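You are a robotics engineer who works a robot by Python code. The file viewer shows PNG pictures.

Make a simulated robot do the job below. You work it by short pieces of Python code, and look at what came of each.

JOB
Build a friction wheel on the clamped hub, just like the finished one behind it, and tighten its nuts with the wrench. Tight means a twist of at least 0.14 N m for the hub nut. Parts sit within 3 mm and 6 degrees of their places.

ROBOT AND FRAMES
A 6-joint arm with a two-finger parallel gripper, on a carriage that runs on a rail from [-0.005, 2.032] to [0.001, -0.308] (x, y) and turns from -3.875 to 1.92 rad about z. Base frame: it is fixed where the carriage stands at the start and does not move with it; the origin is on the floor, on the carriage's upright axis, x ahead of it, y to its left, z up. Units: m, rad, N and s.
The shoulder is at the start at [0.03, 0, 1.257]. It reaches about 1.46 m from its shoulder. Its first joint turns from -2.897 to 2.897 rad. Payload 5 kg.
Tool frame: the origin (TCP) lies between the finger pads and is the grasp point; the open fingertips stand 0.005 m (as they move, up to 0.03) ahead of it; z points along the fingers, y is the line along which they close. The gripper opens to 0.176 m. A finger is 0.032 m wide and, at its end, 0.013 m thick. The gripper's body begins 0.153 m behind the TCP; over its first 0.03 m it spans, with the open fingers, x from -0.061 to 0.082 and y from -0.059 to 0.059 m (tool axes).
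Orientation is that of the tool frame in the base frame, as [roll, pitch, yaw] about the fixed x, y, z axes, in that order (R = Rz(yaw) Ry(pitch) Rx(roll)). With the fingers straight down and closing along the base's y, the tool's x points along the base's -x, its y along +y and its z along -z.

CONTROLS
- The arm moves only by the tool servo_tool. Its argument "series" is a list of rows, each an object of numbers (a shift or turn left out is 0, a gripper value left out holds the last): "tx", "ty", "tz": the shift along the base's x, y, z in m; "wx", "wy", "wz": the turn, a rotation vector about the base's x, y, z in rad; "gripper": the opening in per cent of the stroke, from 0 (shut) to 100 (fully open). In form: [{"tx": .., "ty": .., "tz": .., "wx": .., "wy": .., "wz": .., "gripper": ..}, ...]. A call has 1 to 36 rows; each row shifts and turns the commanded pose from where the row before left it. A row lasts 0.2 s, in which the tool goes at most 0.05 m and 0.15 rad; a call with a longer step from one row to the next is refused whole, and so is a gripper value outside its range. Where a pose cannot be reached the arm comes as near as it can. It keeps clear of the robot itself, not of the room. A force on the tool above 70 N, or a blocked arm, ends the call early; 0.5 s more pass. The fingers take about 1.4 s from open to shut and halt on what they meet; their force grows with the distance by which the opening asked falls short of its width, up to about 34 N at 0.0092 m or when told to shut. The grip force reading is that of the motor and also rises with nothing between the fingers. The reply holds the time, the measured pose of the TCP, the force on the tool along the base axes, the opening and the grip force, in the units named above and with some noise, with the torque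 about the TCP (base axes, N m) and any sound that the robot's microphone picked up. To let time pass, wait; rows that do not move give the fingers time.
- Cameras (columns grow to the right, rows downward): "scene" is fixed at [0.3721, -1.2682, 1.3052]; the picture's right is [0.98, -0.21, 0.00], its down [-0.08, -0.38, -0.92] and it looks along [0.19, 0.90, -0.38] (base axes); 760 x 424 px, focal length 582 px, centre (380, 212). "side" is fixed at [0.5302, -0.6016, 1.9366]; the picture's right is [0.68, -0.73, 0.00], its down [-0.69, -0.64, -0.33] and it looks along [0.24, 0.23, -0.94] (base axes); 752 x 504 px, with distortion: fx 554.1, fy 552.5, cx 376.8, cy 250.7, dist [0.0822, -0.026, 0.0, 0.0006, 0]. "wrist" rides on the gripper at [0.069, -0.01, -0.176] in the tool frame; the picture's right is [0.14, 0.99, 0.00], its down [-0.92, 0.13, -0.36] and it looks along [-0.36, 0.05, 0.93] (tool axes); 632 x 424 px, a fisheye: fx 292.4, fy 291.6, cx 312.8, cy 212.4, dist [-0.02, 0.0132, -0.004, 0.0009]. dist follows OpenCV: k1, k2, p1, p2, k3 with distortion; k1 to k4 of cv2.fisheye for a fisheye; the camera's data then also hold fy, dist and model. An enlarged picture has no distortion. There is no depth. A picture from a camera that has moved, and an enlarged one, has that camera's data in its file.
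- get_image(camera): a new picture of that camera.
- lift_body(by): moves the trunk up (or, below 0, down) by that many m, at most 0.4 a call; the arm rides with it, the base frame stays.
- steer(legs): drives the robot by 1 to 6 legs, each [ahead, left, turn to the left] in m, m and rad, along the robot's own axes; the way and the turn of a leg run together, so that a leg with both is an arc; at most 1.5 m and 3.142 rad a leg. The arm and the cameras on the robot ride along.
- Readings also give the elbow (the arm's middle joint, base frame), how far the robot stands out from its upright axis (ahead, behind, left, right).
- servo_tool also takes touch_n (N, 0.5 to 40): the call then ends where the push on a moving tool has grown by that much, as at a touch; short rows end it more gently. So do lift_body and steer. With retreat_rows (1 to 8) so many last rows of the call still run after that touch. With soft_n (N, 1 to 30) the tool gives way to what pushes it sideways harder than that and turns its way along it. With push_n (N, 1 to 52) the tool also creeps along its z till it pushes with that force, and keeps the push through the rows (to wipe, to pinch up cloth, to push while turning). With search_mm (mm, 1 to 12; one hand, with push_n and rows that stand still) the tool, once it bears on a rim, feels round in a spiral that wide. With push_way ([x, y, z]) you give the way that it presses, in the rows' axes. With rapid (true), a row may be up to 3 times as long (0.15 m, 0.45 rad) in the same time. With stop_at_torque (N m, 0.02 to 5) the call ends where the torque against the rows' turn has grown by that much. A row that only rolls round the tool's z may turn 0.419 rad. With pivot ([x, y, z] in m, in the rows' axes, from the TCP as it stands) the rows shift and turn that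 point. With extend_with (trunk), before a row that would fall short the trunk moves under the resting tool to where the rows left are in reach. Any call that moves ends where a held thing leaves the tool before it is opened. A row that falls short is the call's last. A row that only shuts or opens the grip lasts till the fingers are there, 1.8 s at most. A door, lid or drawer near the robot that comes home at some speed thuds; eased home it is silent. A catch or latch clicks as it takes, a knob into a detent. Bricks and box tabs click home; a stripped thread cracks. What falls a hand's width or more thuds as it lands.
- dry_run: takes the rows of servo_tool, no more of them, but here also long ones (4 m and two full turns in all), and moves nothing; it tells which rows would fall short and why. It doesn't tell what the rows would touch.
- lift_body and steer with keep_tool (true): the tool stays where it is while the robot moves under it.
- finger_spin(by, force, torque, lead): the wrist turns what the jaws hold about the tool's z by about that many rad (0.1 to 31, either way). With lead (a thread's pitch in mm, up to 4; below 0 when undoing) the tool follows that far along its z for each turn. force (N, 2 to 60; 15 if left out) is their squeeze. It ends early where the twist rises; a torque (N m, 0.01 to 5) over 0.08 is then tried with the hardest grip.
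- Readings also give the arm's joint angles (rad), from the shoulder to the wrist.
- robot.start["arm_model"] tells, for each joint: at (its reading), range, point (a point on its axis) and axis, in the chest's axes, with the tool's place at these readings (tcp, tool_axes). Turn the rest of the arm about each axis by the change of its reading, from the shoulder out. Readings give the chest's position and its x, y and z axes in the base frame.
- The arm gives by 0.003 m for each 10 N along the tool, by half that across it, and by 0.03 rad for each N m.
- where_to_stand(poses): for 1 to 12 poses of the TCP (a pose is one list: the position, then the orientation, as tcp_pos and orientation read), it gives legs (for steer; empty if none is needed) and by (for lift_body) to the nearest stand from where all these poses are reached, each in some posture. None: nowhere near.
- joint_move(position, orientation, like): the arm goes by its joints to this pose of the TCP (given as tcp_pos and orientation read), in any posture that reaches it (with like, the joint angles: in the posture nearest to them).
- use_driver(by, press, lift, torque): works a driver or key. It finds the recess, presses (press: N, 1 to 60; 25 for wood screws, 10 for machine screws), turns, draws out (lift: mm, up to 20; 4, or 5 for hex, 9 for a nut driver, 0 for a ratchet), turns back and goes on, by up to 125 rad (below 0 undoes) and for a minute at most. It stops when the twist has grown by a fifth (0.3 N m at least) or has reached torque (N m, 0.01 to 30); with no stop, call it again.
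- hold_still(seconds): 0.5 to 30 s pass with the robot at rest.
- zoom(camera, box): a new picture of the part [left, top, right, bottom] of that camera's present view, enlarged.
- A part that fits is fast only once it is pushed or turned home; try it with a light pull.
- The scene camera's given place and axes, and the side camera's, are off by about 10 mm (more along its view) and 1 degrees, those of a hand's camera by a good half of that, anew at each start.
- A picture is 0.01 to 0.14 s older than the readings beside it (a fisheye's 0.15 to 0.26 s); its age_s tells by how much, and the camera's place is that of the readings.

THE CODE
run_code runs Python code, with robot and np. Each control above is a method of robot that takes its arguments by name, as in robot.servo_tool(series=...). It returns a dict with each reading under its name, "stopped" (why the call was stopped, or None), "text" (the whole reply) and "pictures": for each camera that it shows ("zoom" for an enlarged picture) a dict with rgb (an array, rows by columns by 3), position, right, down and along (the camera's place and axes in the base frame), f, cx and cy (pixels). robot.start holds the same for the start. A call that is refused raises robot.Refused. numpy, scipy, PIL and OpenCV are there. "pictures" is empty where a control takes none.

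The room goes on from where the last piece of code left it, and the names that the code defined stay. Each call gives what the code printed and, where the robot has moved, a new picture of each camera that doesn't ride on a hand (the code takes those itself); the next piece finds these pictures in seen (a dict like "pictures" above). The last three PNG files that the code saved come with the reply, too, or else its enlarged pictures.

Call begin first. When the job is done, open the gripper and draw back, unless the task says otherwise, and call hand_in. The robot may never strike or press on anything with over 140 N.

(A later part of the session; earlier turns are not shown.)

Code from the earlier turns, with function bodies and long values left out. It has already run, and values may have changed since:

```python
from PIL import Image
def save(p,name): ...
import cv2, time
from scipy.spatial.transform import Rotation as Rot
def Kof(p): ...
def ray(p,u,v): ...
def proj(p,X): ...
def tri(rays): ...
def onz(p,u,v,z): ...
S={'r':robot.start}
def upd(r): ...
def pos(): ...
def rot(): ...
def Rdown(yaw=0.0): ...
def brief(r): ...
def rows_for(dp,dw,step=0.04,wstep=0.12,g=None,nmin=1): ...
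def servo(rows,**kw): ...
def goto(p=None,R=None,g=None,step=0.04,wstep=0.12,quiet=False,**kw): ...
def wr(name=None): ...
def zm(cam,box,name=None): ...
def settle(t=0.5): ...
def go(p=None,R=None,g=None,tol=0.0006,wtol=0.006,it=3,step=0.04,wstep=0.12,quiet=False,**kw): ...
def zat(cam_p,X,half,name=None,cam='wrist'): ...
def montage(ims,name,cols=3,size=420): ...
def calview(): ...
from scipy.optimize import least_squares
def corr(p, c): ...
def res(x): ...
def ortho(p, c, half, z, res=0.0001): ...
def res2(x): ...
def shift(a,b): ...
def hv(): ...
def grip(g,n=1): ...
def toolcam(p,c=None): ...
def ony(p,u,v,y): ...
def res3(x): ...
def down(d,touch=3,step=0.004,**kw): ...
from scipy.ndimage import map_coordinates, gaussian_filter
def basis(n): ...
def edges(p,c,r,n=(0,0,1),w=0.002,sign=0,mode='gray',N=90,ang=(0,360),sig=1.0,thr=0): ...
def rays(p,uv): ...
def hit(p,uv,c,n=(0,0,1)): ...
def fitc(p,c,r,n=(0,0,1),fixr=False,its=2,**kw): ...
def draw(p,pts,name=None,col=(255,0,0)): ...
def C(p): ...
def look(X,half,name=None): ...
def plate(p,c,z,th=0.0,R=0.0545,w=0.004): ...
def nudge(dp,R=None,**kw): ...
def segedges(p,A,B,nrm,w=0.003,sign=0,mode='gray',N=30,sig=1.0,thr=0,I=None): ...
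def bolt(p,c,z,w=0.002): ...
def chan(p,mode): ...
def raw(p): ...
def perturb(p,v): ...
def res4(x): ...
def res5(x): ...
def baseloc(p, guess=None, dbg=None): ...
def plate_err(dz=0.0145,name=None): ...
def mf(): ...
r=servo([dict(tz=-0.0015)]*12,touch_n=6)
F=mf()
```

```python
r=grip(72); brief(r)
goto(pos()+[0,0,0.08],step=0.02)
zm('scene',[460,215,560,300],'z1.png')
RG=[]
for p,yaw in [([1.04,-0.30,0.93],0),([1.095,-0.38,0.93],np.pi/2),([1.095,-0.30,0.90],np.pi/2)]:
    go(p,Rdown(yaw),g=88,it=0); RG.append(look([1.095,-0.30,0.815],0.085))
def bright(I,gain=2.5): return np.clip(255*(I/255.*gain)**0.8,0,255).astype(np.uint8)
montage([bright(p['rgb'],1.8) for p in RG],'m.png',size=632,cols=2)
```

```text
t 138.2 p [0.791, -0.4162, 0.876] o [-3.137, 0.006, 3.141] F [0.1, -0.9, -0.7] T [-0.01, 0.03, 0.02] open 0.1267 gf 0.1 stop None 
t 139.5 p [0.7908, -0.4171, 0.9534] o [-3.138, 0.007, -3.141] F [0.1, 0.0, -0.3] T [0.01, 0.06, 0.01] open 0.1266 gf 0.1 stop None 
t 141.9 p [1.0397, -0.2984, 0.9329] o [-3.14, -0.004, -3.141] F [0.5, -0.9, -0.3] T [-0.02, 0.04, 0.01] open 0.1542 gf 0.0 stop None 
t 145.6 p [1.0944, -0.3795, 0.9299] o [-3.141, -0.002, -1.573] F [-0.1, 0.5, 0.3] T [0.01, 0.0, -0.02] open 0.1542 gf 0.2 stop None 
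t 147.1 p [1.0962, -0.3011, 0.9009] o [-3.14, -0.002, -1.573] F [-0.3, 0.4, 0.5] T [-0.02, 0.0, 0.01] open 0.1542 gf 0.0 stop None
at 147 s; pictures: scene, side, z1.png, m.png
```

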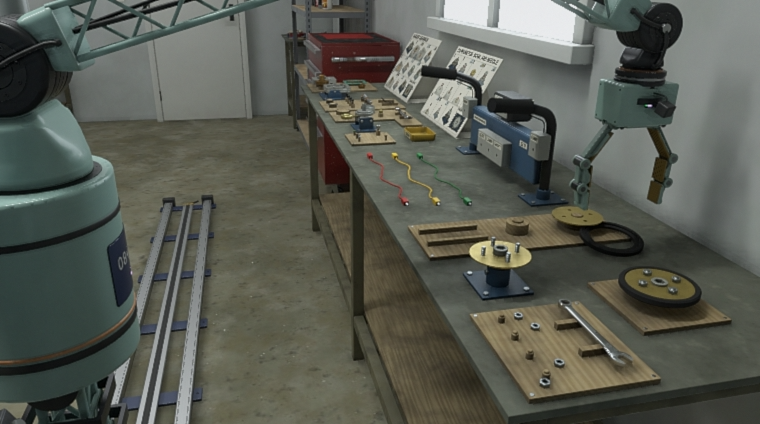

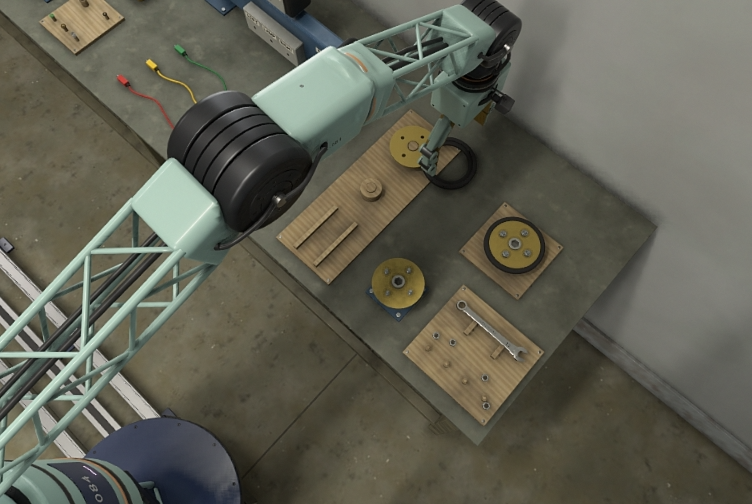

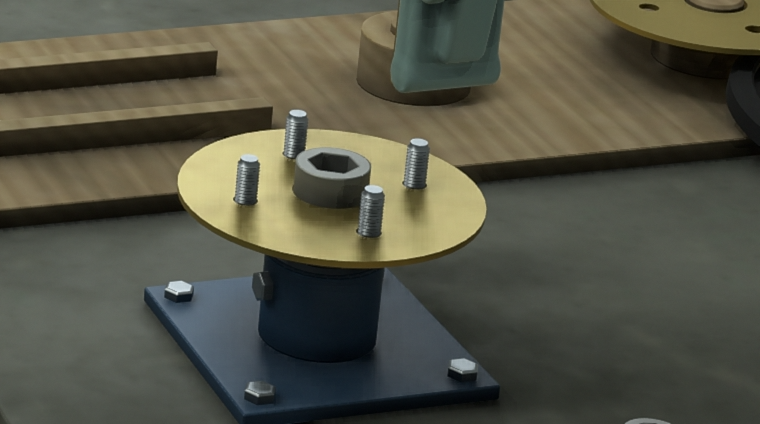

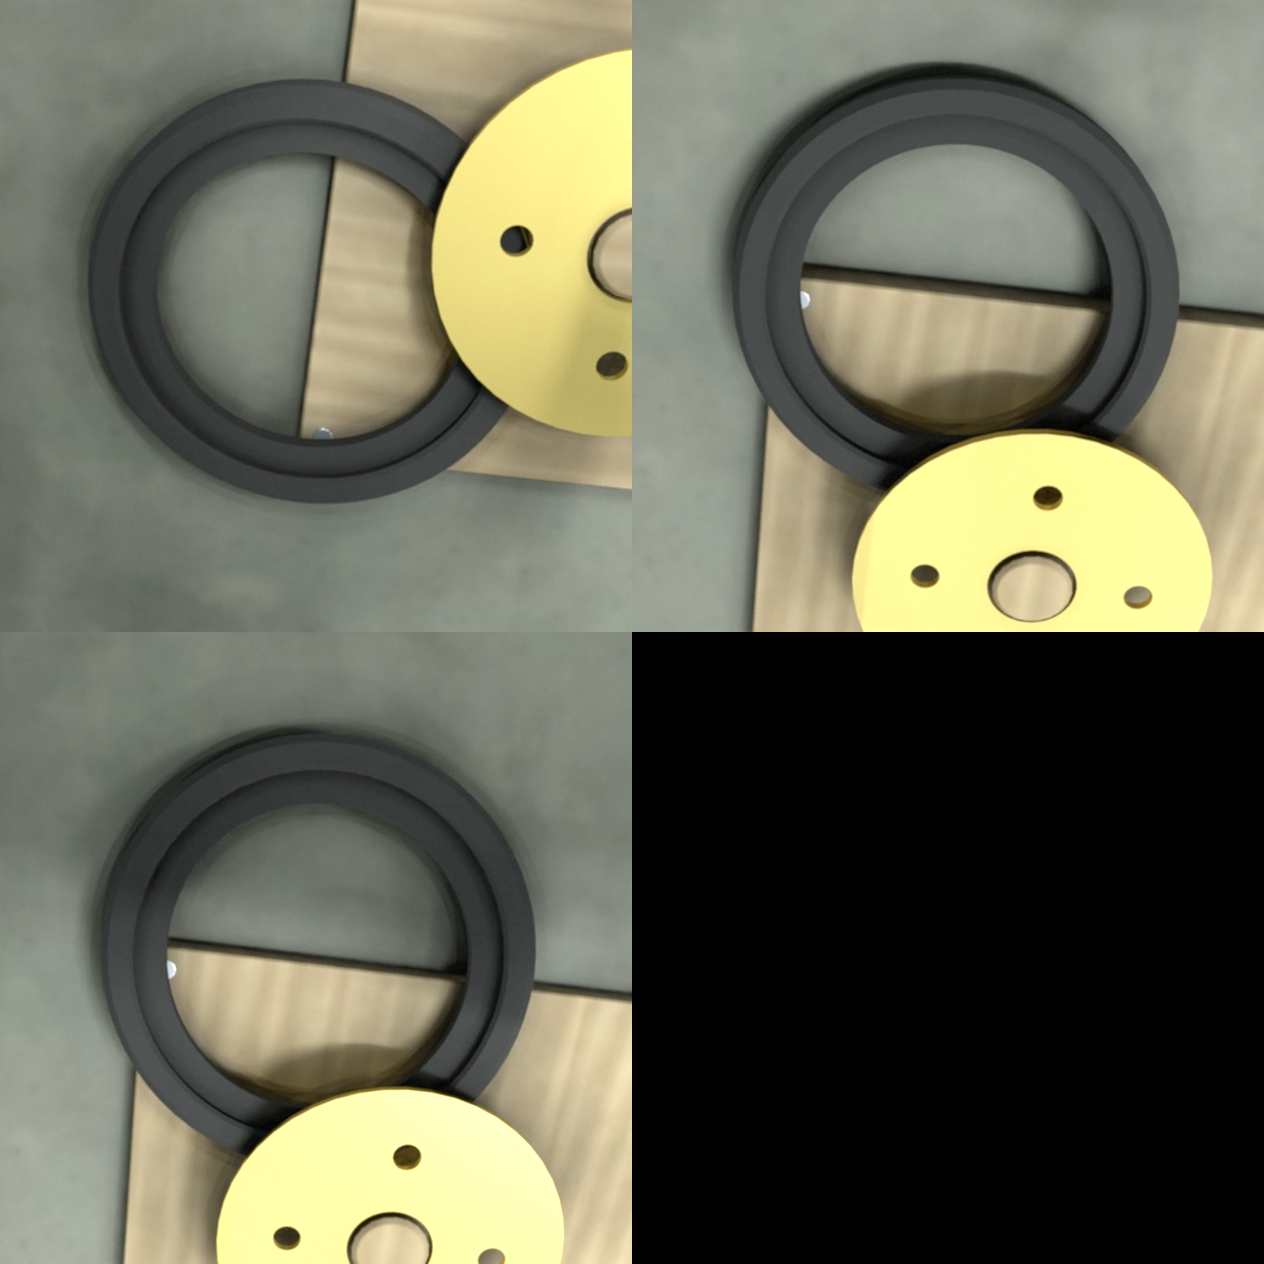

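```python
def nrm(ax,ay): v=np.array([ax,ay,1.]); return v/np.linalg.norm(v)
def ring_edges(p,c,n,ro,ri,w):
    out=[]
    I=gaussian_filter(p['rgb'].astype(float),(1,1,0)); G=I.mean(2); Y=chan(p,'yel')
    for r,sg in((ro,1),(ri,-1)):
        uv=edges(p,c,r,n,w=w,sign=sg,mode='log',N=120,thr=1.5)
        P=hit(p,uv,c,n); u=(P-c)/np.linalg.norm(P-c,axis=1)[:,None]
        a=proj(p,P+u*sg*0.0025)[:,::-1].T; b=proj(p,P-u*sg*0.0025)[:,::-1].T
        ok=(map_coordinates(Y,a,order=1)<80)&(map_coordinates(G,b,order=1)<40)
        out.append(uv[ok])
    return out
def ring_res(p,E,c,n,ro,ri,ho=0.004,hi=0.003):
    def rad(uv,h): return np.linalg.norm(hit(p,uv,c+n*h,n)-(c+n*h),axis=1)
    return np.r_[np.minimum(rad(E[0],ho),rad(E[0],-ho))-ro,np.maximum(rad(E[1],hi),rad(E[1],-hi))-ri]
x=np.array([1.096,-0.30,0.813,0,-0.12,0.063,0.045])
for w in(0.006,0.004,0.003):
    Es=[ring_edges(p,x[:3],nrm(*x[3:5]),x[5],x[6],w) for p in RG]
    def f(y): return np.concatenate([ring_res(p,E,y[:3]+y[7+3*k:10+3*k],nrm(*y[3:5]),y[5],y[6]) for k,(p,E) in enumerate(zip(RG,Es))]+[y[7:]*0.3])
    s=least_squares(f,np.r_[x,np.zeros(9)],loss='soft_l1',f_scale=0.0003,x_scale=0.001); x=s.x[:7]; print(s.x,np.median(np.abs(s.fun)))
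montage([draw(p,np.vstack(E)) for p,E in zip(RG,Es)],'m.png',size=500)
RX=x.copy()
f2=plate(RG[1],[1.06,-0.22],0.833); print(f2['c'],f2['hc'],f2['r'],f2['ang'])
p=RG[2]; print(onz(p,168,940-632,0.806),onz(p,630,998-632,0.806),onz(p,135,1075-632,0.806))
```

```text
[ 1.108  -0.3692  1.1021 -0.2117 -0.2992  0.0016  0.0015 -0.1359  0.0569  0.0032  0.0003 -0.0779  0.      0.001   0.     -0.0276] 8.093913340000342e-05
Traceback (most recent call last):
  File "code28", line 18, in <module>
    Es=[ring_edges(p,x[:3],nrm(*x[3:5]),x[5],x[6],w) for p in RG]
        ~~~~~~~~~~^^^^^^^^^^^^^^^^^^^^^^^^^^^^^^^^^^
  File "code28", line 9, in ring_edges
    a=proj(p,P+u*sg*0.0025)[:,::-1].T; b=proj(p,P-u*sg*0.0025)[:,::-1].T
      ~~~~^^^^^^^^^^^^^^^^^
  File "code4", line 18, in proj
    return cv2.projectPoints(C,np.zeros(3),np.zeros(3),Kof(p),d)[0][:,0]
           ~~~~~~~~~~~~~~~~~~~~~~~~~~~~~~~~~~~~~~~~~~~~~~~~~~~~~~~~^^^^^
TypeError: 'NoneType' object is not subscriptable
at 147 s; pictures: none, as the robot has not moved
```

```python
x=np.array([1.096,-0.30,0.813,0,-0.12,0.063,0.045])
print([onz(RG[2],u,v-632,0.815) for u,v in[(103,950),(536,950),(168,950),(467,950),(315,733),(315,803)]])
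c0=(onz(RG[2],103,950-632,0.813)+onz(RG[2],536,960-632,0.813))/2; print(c0)
f2=plate(RG[1],[1.06,-0.22],0.833); print(f2['c'],f2['hc'],f2['r'],f2['ang'])
p=RG[2]; print(onz(p,168,940-632,0.806),onz(p,630,998-632,0.806),onz(p,135,1075-632,0.806))
Es=[ring_edges(p,x[:3],nrm(*x[3:5]),x[5],x[6],0.007) for p in RG]
montage([draw(p,np.vstack(E)) for p,E in zip(RG,Es)],'m.png',size=500)
```

```text
[array([ 1.1569, -0.2969,  0.815 ]), array([ 1.03  , -0.3126,  0.815 ]), array([ 1.1378, -0.2993,  0.815 ]), array([ 1.0502, -0.3101,  0.815 ]), array([ 1.1027, -0.3644,  0.815 ]), array([ 1.1003, -0.3462,  0.815 ])]
[ 1.093  -0.3028  0.813 ]
numpy/_core/fromnumeric.py:3860: RuntimeWarning: Mean of empty slice.
  return _methods._mean(a, axis=axis, dtype=dtype,
numpy/_core/_methods.py:144: RuntimeWarning: invalid value encountered in scalar divide
  ret = ret.dtype.type(ret / rcount)
[ 1.0607 -0.2193  0.833 ] [ 1.0605 -0.2184] 0.053966824617343465 -0.0020074795433128877
[ 1.139 -0.3    0.806] [ 0.9949 -0.2993  0.806 ] [ 1.1463 -0.2544  0.806 ]
at 147 s; pictures: m.png
```

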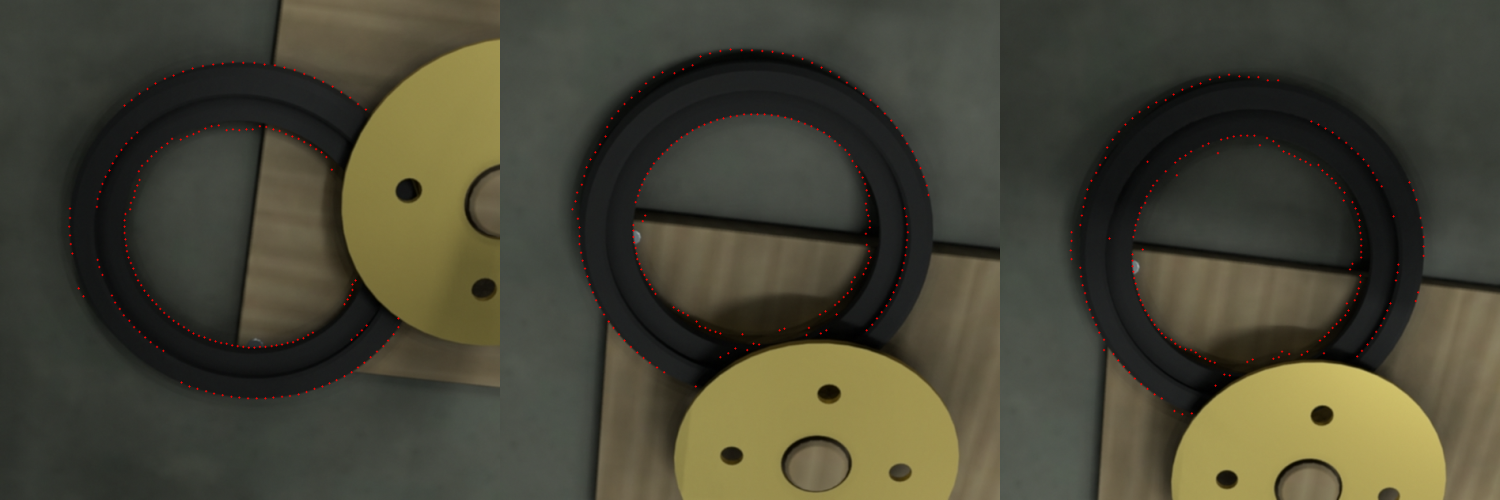

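```python
x=np.array([1.0935,-0.3015,0.814,0,-0.125,0.064,0.044])
for w in(0.0025,0.002,0.0015):
    Es=[ring_edges(p,x[:3],nrm(*x[3:5]),x[5],x[6],w) for p in RG]
    def f(y): return np.concatenate([ring_res(p,E,y[:3]+y[7+3*k:10+3*k],nrm(*y[3:5]),y[5],y[6])*0.064/y[5] for k,(p,E) in enumerate(zip(RG,Es))]+[y[7:]*1.0,[(y[2]-0.814)*0.3]])
    s=least_squares(f,np.r_[x,np.zeros(9)],loss='cauchy',f_scale=0.0003,x_scale=0.001); x=s.x[:7]; print(s.x,np.median(np.abs(s.fun)))
montage([draw(p,np.vstack(E)) for p,E in zip(RG,Es)],'m.png',size=500)
z=zm('scene',[570,205,650,265]); Image.fromarray(bright(z['rgb'],1.8)).save('z1.png')
```

```text
[ 1.0939 -0.3017  0.8135  0.0263 -0.127   0.0638  0.0451  0.     -0.0011 -0.0001 -0.     -0.0001 -0.0011  0.      0.0004  0.0002] 0.00018751118696140536
[ 1.0939 -0.3016  0.8134  0.0233 -0.1265  0.0639  0.0452  0.     -0.0012  0.0001 -0.     -0.0001 -0.0012  0.      0.0003 -0.    ] 0.00017629504431421886
[ 1.0938 -0.3017  0.8133  0.0222 -0.118   0.0639  0.0452 -0.0001 -0.001   0.0001  0.     -0.0001 -0.001   0.0001  0.0004 -0.    ] 0.0001339325104050782
at 147 s; pictures: m.png, z1.png
```

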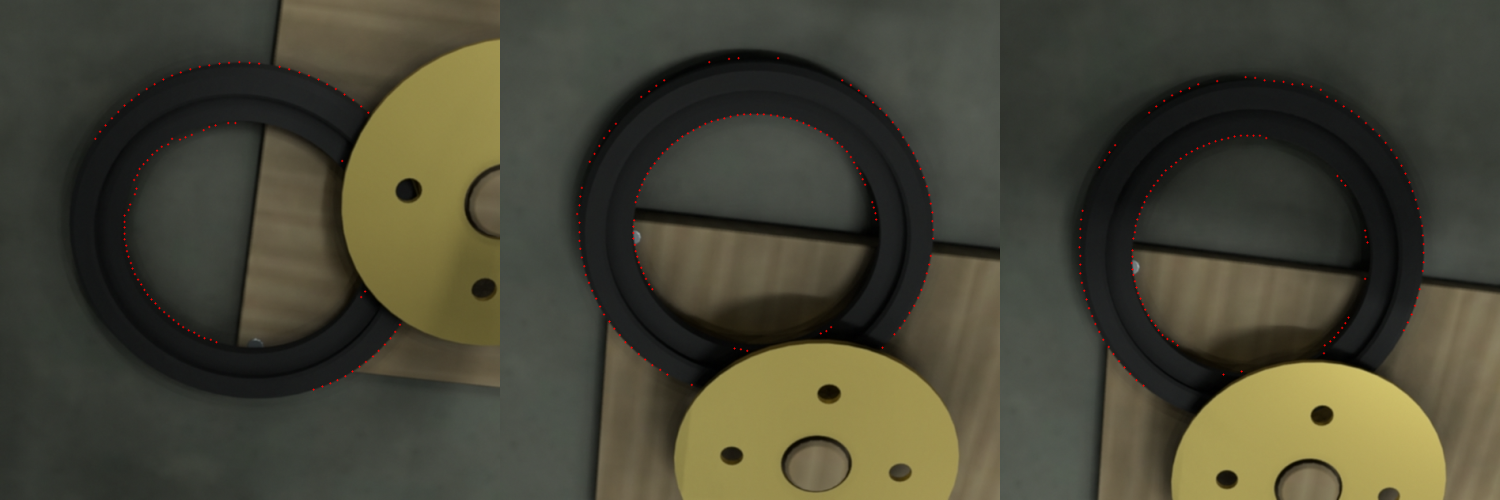

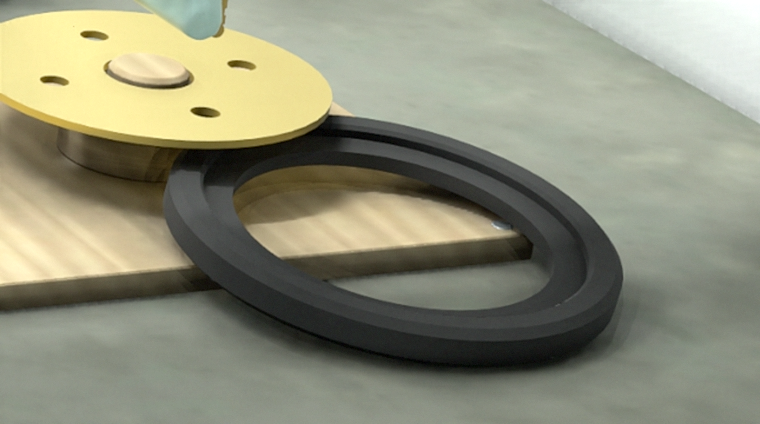

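```python
RC=np.array([1.0938,-0.3015,0.8135]); RN=nrm(0,-0.125)
Rr=Rot.from_euler('x',0.1245)*Rdown(np.pi/2)
go(RC+RN*0.05,Rr,g=82,it=1)
def ringfit(p,c,n,free_n=False,ws=(0.003,0.002,0.0012)):
    c=np.array(c,float); n=np.array(n,float); a,b,_=basis(n)
    for w in ws:
        E=ring_edges(p,c,n,0.064,0.0452,w)
        def un(y):
            n2=n+a*y[3]+b*y[4]; return c+y[0]*a+y[1]*b+y[2]*n,n2/np.linalg.norm(n2)
        f=lambda y: np.r_[ring_res(p,E,*un(y),0.064,0.0452),y[2]*(0.3 if free_n else 5),y[3:]*(0.002 if free_n else 1)]
        s=least_squares(f,np.zeros(5),loss='cauchy',f_scale=0.0003,x_scale=[.001,.001,.001,.02,.02]); c,n=un(s.x); a,b,_=basis(n)
    return c,n,E
p=look(RC,0.085); c,n,E=ringfit(p,RC,RN); print(c,n,rot().inv().apply(c-pos()))
r=servo(rows_for(np.array([c[0],c[1],RC[2]])+RN*0.0145-pos(),np.zeros(3),step=0.004),touch_n=3); settle(); brief(r)
p=look(RC,0.09); c,n,E=ringfit(p,c,RN); print(c,n,rot().inv().apply(c-pos())); draw(p,np.vstack(E),'z1.png')
zm('scene',[560,190,660,270],'z2.png')
```

```text
t 149.4 p [1.093, -0.3072, 0.8631] o [3.14, 0.129, -1.566] F [-1.0, 0.1, 0.0] T [0.01, 0.0, -0.01] open 0.1444 gf 0.1 stop None 
[ 1.094  -0.2998  0.8116] [ 0.0001 -0.124   0.9923] [-0.0007 -0.0011  0.052 ]
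t 151.5 p [1.0926, -0.3015, 0.8273] o [3.138, 0.129, -1.566] F [0.0, 0.1, -0.4] T [0.01, -0.01, 0.01] open 0.1444 gf 0.1 stop None 
[ 1.0927 -0.3001  0.8133] [ 0.     -0.1241  0.9923] [ 0.0006 -0.0002  0.0139]
at 152 s; pictures: scene, side, z1.png, z2.png
```

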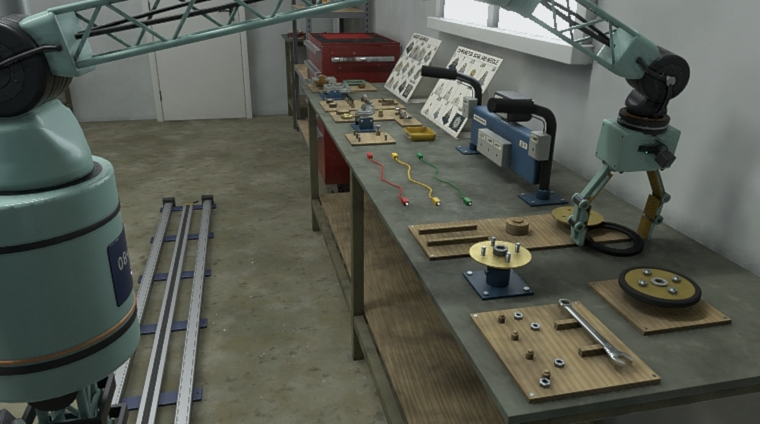

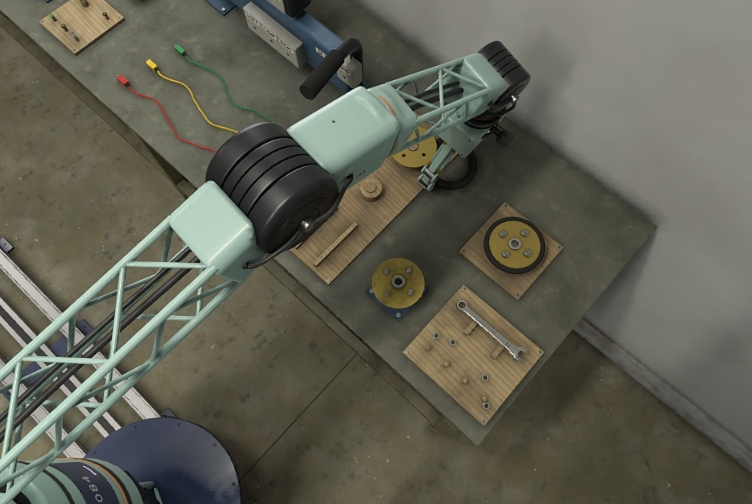

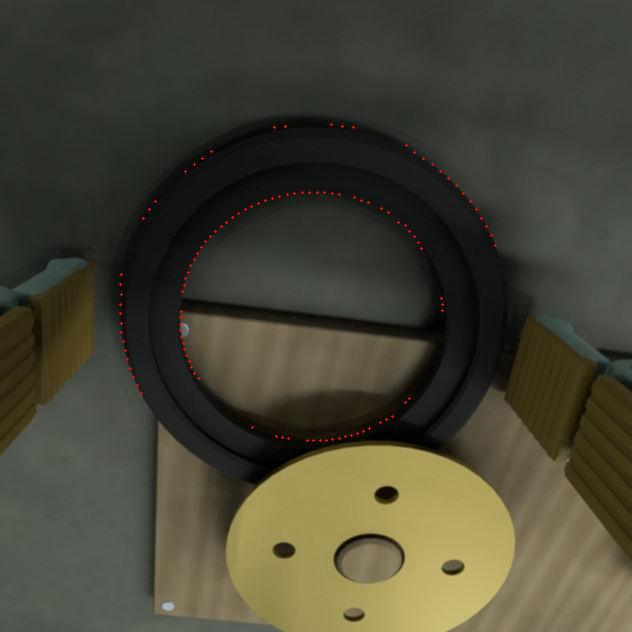

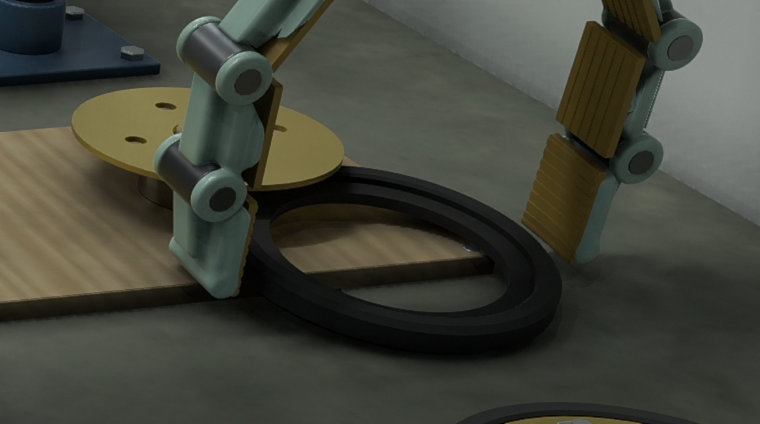

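```python
r=grip(75.5); brief(r); r=grip(67); print(mf()); brief(S['r'])
r=servo([dict(ty=-0.003,tz=0.0004)]*3+[dict(ty=-0.004,tz=0.0001)]*8,touch_n=8); print(mf()); brief(r)
p=look(pos()-RN*0.014,0.10,'z1.png'); zm('scene',[560,190,680,290],'z2.png')
```

```text
t 152.8 p [1.0937, -0.3011, 0.8277] o [3.136, 0.127, -1.576] F [1.1, -0.6, 2.7] T [-0.05, 0.14, -0.01] open 0.1326 gf 0.7 stop None 
[-1.84  0.18  5.46]
t 154.2 p [1.0915, -0.3027, 0.8306] o [3.128, 0.124, -1.574] F [-2.2, -0.5, 5.2] T [0.0, 0.36, -0.03] open 0.1256 gf 24.3 stop None 
[ 0.21 -0.3  -0.38]
t 156.8 p [1.0941, -0.3434, 0.8288] o [3.139, 0.125, -1.573] F [0.0, 0.2, 0.7] T [-0.02, 0.06, -0.01] open 0.1256 gf 24.8 stop None
at 157 s; pictures: scene, side, z1.png, z2.png
```

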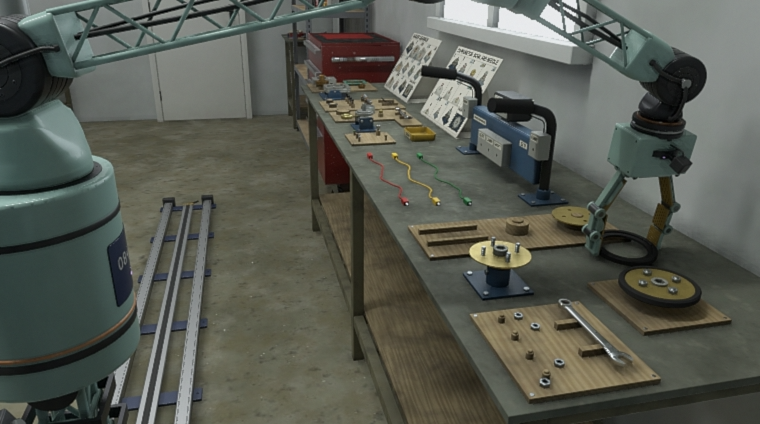

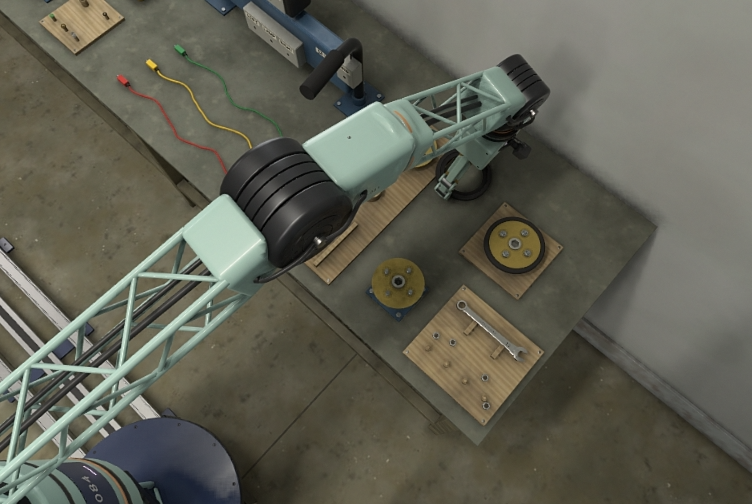

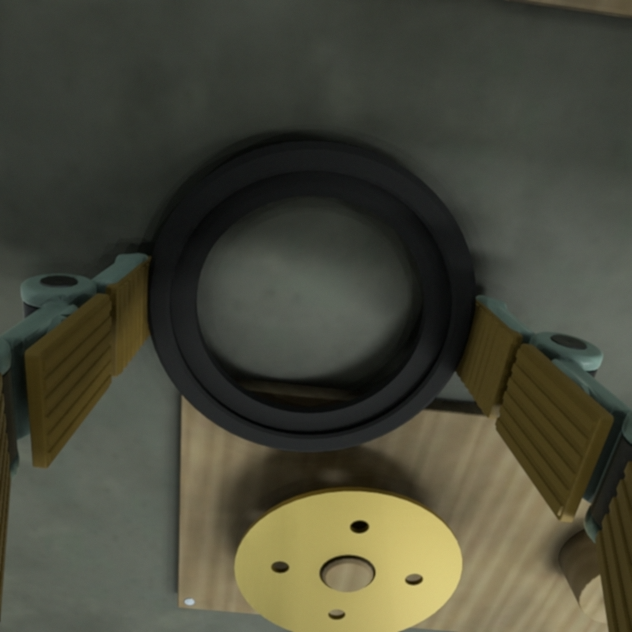

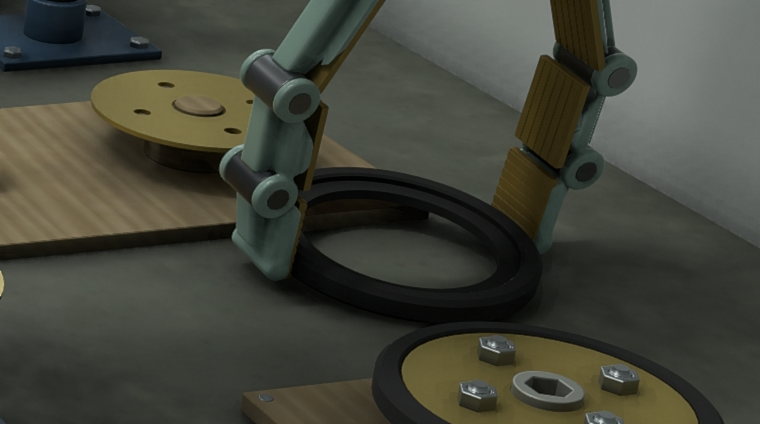

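```python
r=servo([dict(ty=-0.001,tz=0.005)]*6,touch_n=6); brief(r)
goto(pos()+[0,0,0.085],quiet=True)
go([0.90,-0.415,0.94],Rdown(0),it=0,wstep=0.1)
p=look(pos()+[0,0,-0.016],0.09); c,n,E=ringfit(p,pos()+[0,0,-0.016],[0,0,1],free_n=True); print(c-pos(),n,S['r']['orientation']); draw(p,np.vstack(E),'z1.png')
z=zm('scene',[510,160,630,250],'z2.png')
```

```text
t 159.3 p [1.0944, -0.348, 0.8579] o [3.141, 0.124, -1.574] F [-0.3, 0.1, 0.0] T [-0.04, -0.03, 0.0] open 0.1176 gf 0.1 stop stopped in row 6: the held thing left the tool; the commanded pose is now the measured one 
t 164.4 p [0.9001, -0.4158, 0.9405] o [-3.141, 0.004, -3.138] F [-0.2, 0.4, 1.0] T [0.0, -0.01, -0.01] open 0.1176 gf 0.1 stop None 
Traceback (most recent call last):
  File "code33", line 5, in <module>
    p=look(pos()+[0,0,-0.016],0.09); c,n,E=ringfit(p,pos()+[0,0,-0.016],[0,0,1],free_n=True); print(c-pos(),n,S['r']['orientation']); draw(p,np.vstack(E),'z1.png')
                                           ~~~~~~~^^^^^^^^^^^^^^^^^^^^^^^^^^^^^^^^^^^^^^^^^^
  File "code31", line 8, in ringfit
    E=ring_edges(p,c,n,0.064,0.0452,w)
  File "code28", line 9, in ring_edges
    a=proj(p,P+u*sg*0.0025)[:,::-1].T; b=proj(p,P-u*sg*0.0025)[:,::-1].T
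      ~~~~^^^^^^^^^^^^^^^^^
  File "code4", line 18, in proj
    return cv2.projectPoints(C,np.zeros(3),np.zeros(3),Kof(p),d)[0][:,0]
           ~~~~~~~~~~~~~~~~~~~~~~~~~~~~~~~~~~~~~~~~~~~~~~~~~~~~~~~~^^^^^
TypeError: 'NoneType' object is not subscriptable
at 164 s; pictures: scene, side, 351_zoom.png
```

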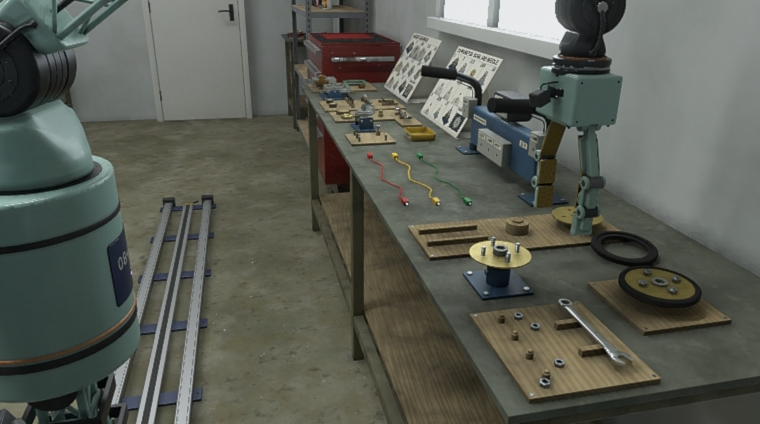

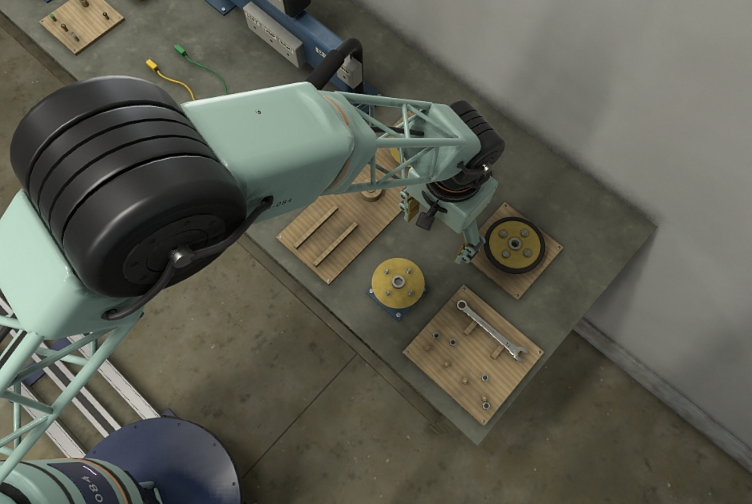

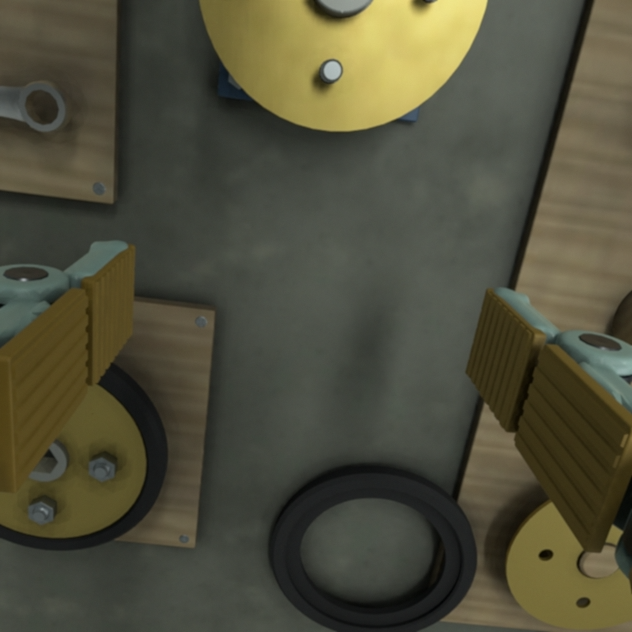

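```python
import os,glob
fs=sorted(glob.glob('*_zoom.png'),key=lambda s:int(s.split('_')[0])); print(fs[-8:])
for fn in fs[-5:]: print(fn,Image.open(fn).info)
```

```text
[]
at 164 s; pictures: none, as the robot has not moved
```

```python
print(os.getcwd(),os.listdir('.'))
go([1.03,-0.345,0.92],Rdown(0),g=88,it=0)
RG2=[look([1.094,-0.35,0.81],0.085,'z1.png')]
z=zm('scene',[580,215,670,280]); Image.fromarray(bright(z['rgb'],1.8)).save('z2.png')
```

```text
/workdir/runs/start0 ['now.json', '.link', 'm2.png', '.new', '.mark', 'w.png', '.shown', 'z3.png', 'z1.png', 'printed.txt', 'pics', 'z2.png', 'm.png']
t 166.7 p [1.0296, -0.3443, 0.919] o [3.14, 0.001, 3.136] F [1.0, 0.9, 1.1] T [-0.01, 0.0, 0.01] open 0.1548 gf 0.2 stop None
at 167 s; pictures: scene, side, z1.png, z2.png
```

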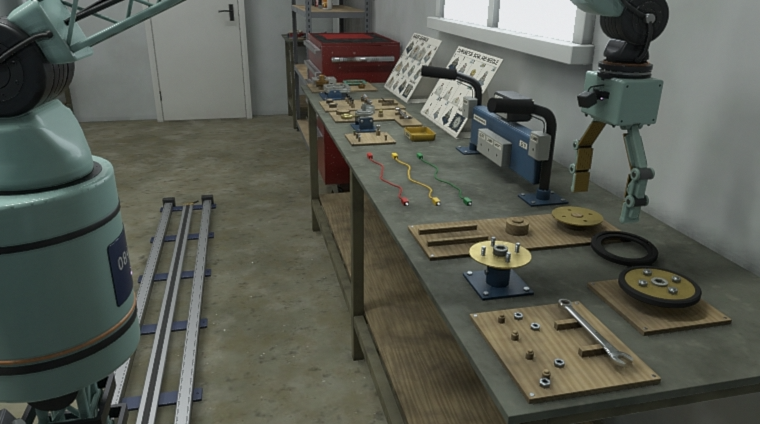

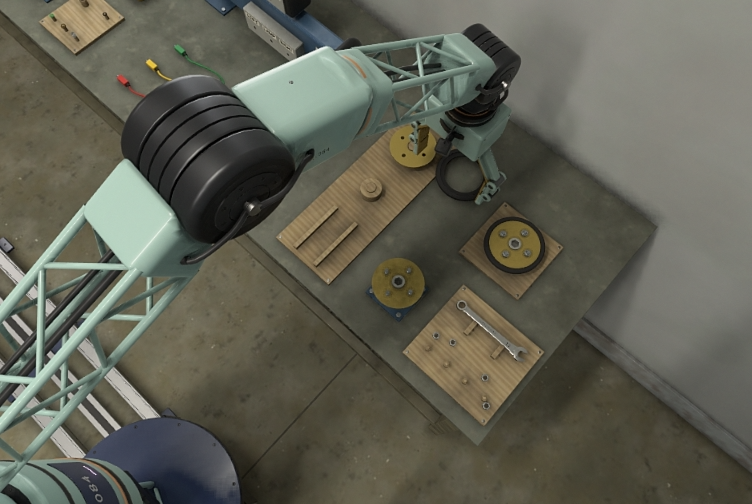

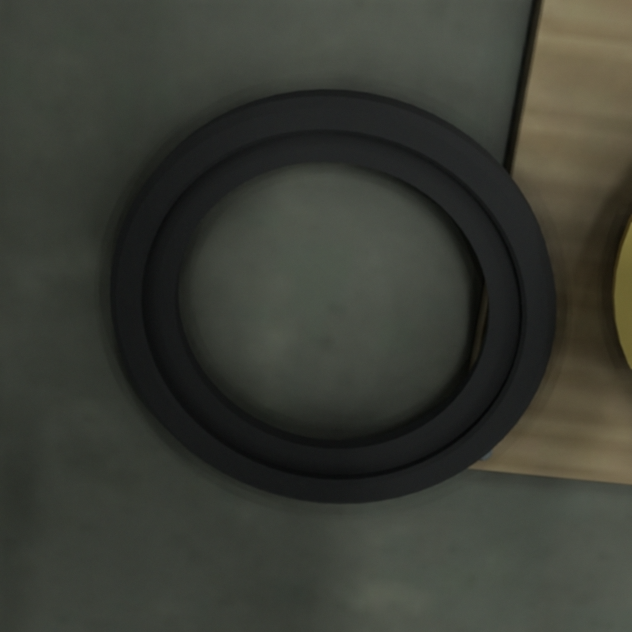

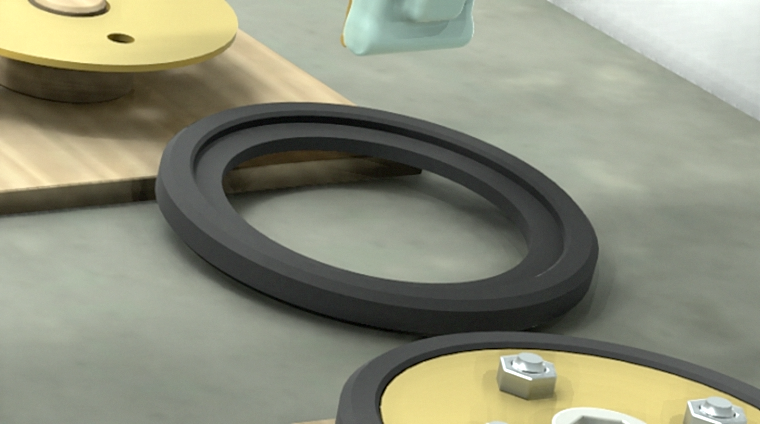

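```python
fs=sorted(glob.glob('pics/*_zoom.png'),key=lambda s:int(os.path.basename(s).split('_')[0])); print(fs[-10:])
for fn in fs[-8:]: print(fn,Image.open(fn).size,Image.open(fn).info)
c,n,E=ringfit(RG2[0],[1.094,-0.346,0.811],nrm(0,-0.075),ws=(0.006,0.004,0.003,0.002,0.0012)); print(c,n); draw(RG2[0],np.vstack(E),'z1.png')
print(ringfit(RG2[0],c,n,free_n=True)[:2])
```

```text
['pics/322_zoom.png', 'pics/324_zoom.png', 'pics/330_zoom.png', 'pics/334_zoom.png', 'pics/335_zoom.png', 'pics/343_zoom.png', 'pics/344_zoom.png', 'pics/351_zoom.png', 'pics/356_zoom.png', 'pics/357_zoom.png']
pics/330_zoom.png (632, 632) {}
pics/334_zoom.png (632, 632) {}
pics/335_zoom.png (760, 424) {}
pics/343_zoom.png (632, 632) {}
pics/344_zoom.png (760, 424) {}
pics/351_zoom.png (632, 632) {}
pics/356_zoom.png (632, 632) {}
pics/357_zoom.png (760, 424) {}
[ 1.0952 -0.3469  0.8086] [ 0.     -0.075   0.9972]
(array([ 1.0954, -0.347 ,  0.8085]), array([-0.0136, -0.0848,  0.9963]))
at 167 s; pictures: z1.png
```

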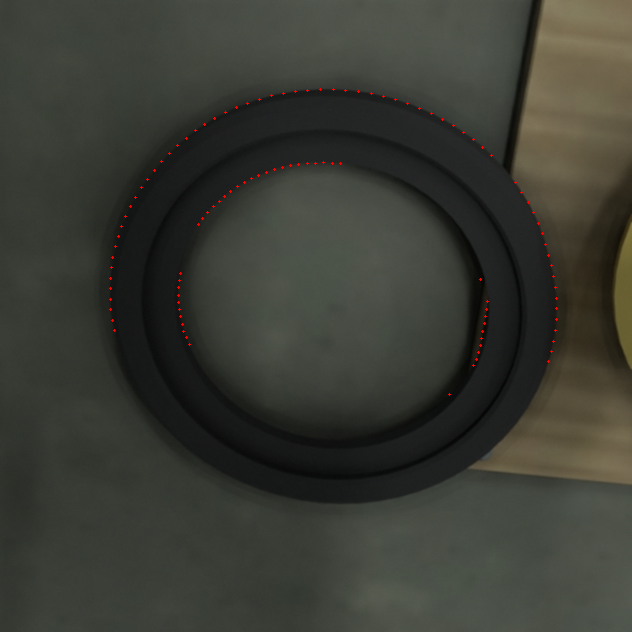

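```python
a=np.array(Image.open('pics/343_zoom.png').convert('RGB')); b=np.array(Image.open('pics/344_zoom.png').convert('RGB'))
up=lambda I: cv2.resize(bright(I,2.0),(600,600),interpolation=cv2.INTER_CUBIC)
montage([up(a[220:400,50:230]),up(a[260:440,410:590]),up(b[140:320,200:380]),up(b[130:310,430:610])],'m.png',cols=2,size=600)
```

```text
at 167 s; pictures: m.png
```

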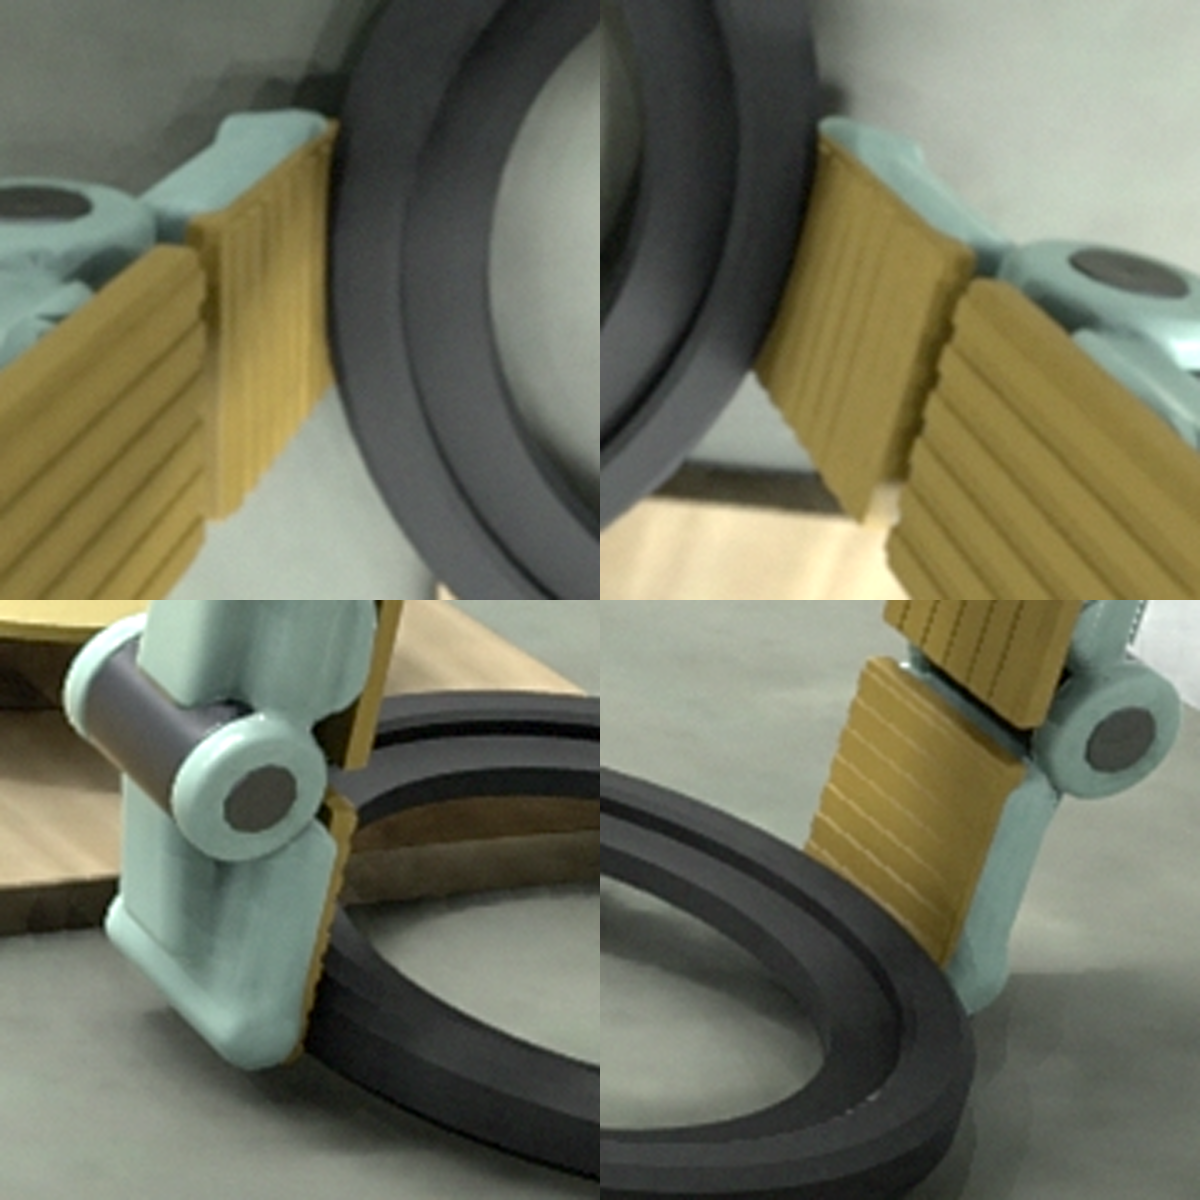

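```python
RC=np.array([1.0953,-0.3465,0.8095]); RN=nrm(0,-0.075); Rr=Rot.from_euler('x',0.075)*Rdown(np.pi/2)
go(RC+RN*0.06,Rr,g=78,it=1)
go(RC+RN*0.033,Rr,it=0,step=0.01)
p=look(RC,0.085); c,n,E=ringfit(p,RC,RN); print(c,n,rot().inv().apply(c-pos()))
r=servo(rows_for(np.array([c[0],c[1],RC[2]])+RN*0.002-pos(),np.zeros(3),step=0.003),touch_n=3); print(mf()); brief(r)
p=look(RC,0.09); c,n,E=ringfit(p,c,RN); print(c,n,rot().inv().apply(c-pos())); draw(p,np.vstack(E),'z1.png')
zm('scene',[570,200,670,280],'z2.png')
```

```text
t 172.4 p [1.0943, -0.3515, 0.8675] o [3.141, 0.078, -1.571] F [-0.3, 0.0, 0.2] T [0.03, 0.02, 0.02] open 0.138 gf 0.1 stop None 
t 173.9 p [1.0955, -0.3487, 0.8422] o [-3.137, 0.075, -1.571] F [-0.2, -0.6, -0.3] T [0.0, 0.0, -0.01] open 0.138 gf 0.1 stop None 
[ 1.0942 -0.3426  0.8098] [-0.     -0.0748  0.9972] [-0.0037  0.0014  0.0328]
[-0.23  0.15  0.44]
t 176.4 p [1.0961, -0.3453, 0.819] o [-3.139, 0.075, -1.571] F [-0.2, 1.0, 0.1] T [0.03, 0.04, -0.02] open 0.138 gf 0.1 stop stopped in row 10: the force on the tool changed by as much as was asked; the commanded pose now lies on the row's line, as far along as the tool got 
[ 1.0934 -0.3426  0.8099] [-0.0001 -0.0748  0.9972] [-0.002   0.0026  0.0094]
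at 177 s; pictures: scene, side, z1.png, z2.png
```

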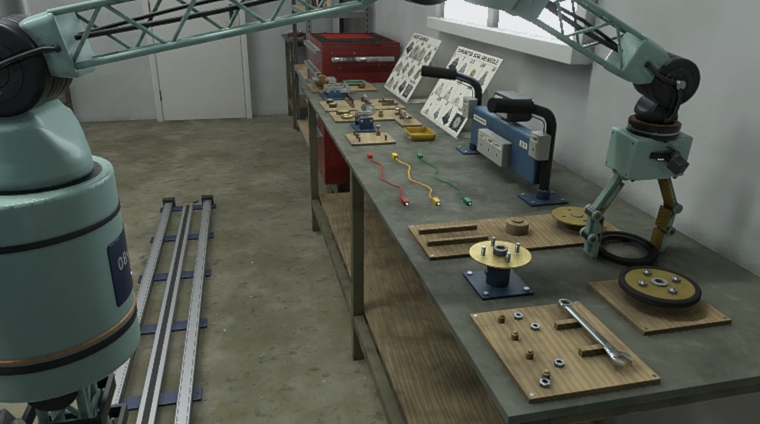

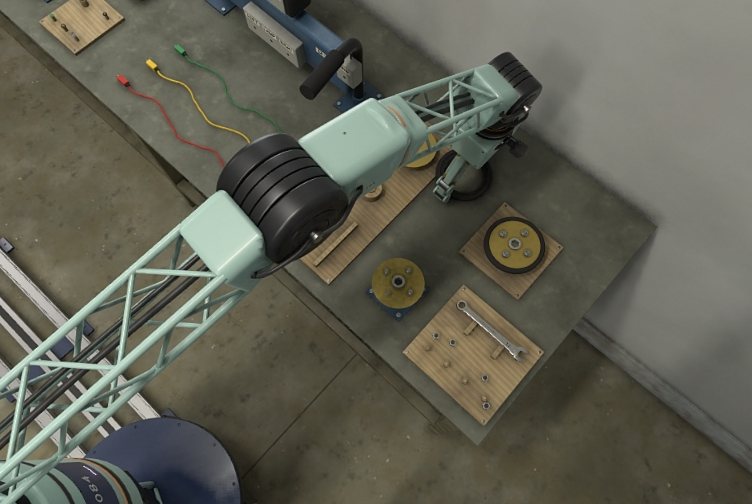

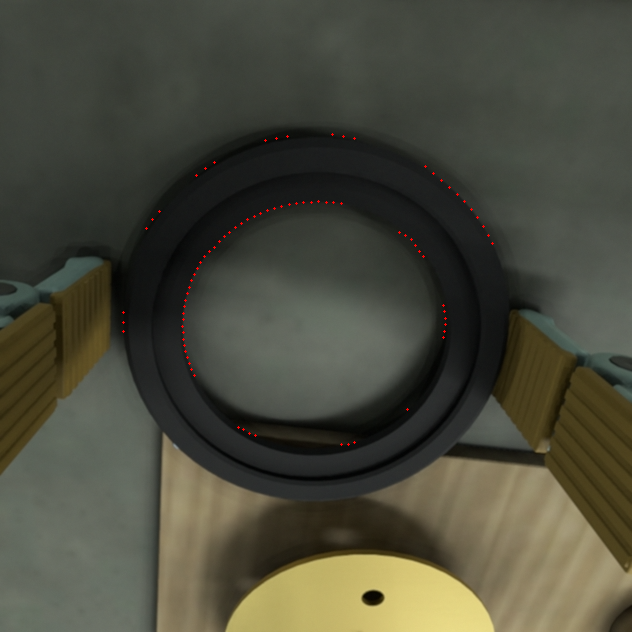

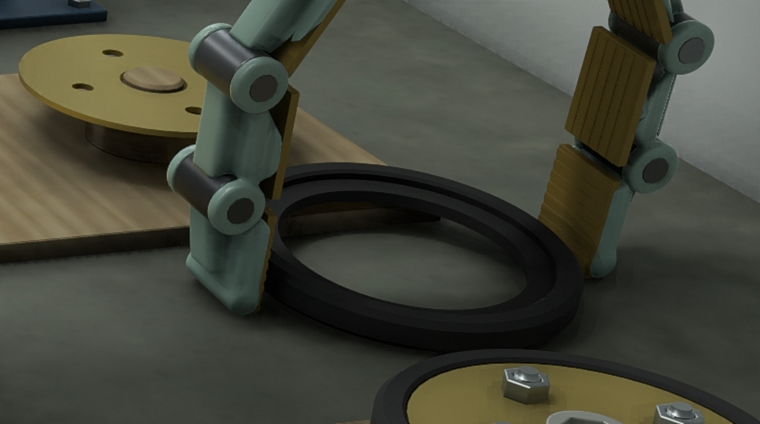

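```python
nudge([-0.0026,0.0018,0.0037]); brief(S['r'])
p=look(RC,0.09); c,n,E=ringfit(p,c,RN); print(c,n,rot().inv().apply(c-pos()))
r=grip(74.5); brief(r); r=grip(65); print(mf()); brief(S['r'])
r=servo([dict(tz=0.002)]*6); print(mf()); brief(r)
p=look(pos()-RN*0.012,0.09,'z1.png'); zm('scene',[570,200,670,280],'z2.png')
```

```text
t 178.1 p [1.093, -0.3423, 0.8228] o [-3.137, 0.075, -1.571] F [-0.1, -0.6, 0.4] T [0.02, -0.04, 0.01] open 0.138 gf 0.2 stop None 
[ 1.0946 -0.3433  0.8098] [ 0.     -0.0748  0.9972] [ 0.002  -0.0016  0.0129]
t 179.0 p [1.093, -0.3423, 0.8227] o [-3.137, 0.075, -1.571] F [0.7, -0.3, 0.7] T [0.0, -0.02, 0.0] open 0.131 gf 0.1 stop None 
[0.13 0.06 1.06]
t 180.2 p [1.0932, -0.3428, 0.8237] o [-3.137, 0.075, -1.571] F [0.2, 0.3, 0.8] T [0.02, -0.05, -0.02] open 0.1249 gf 32.8 stop None 
[-0.15 -0.03 -0.93]
t 181.9 p [1.0925, -0.3434, 0.8361] o [-3.137, 0.075, -1.571] F [0.9, 0.3, -0.7] T [-0.02, -0.06, 0.04] open 0.1249 gf 32.8 stop None
at 182 s; pictures: scene, side, z1.png, z2.png
```

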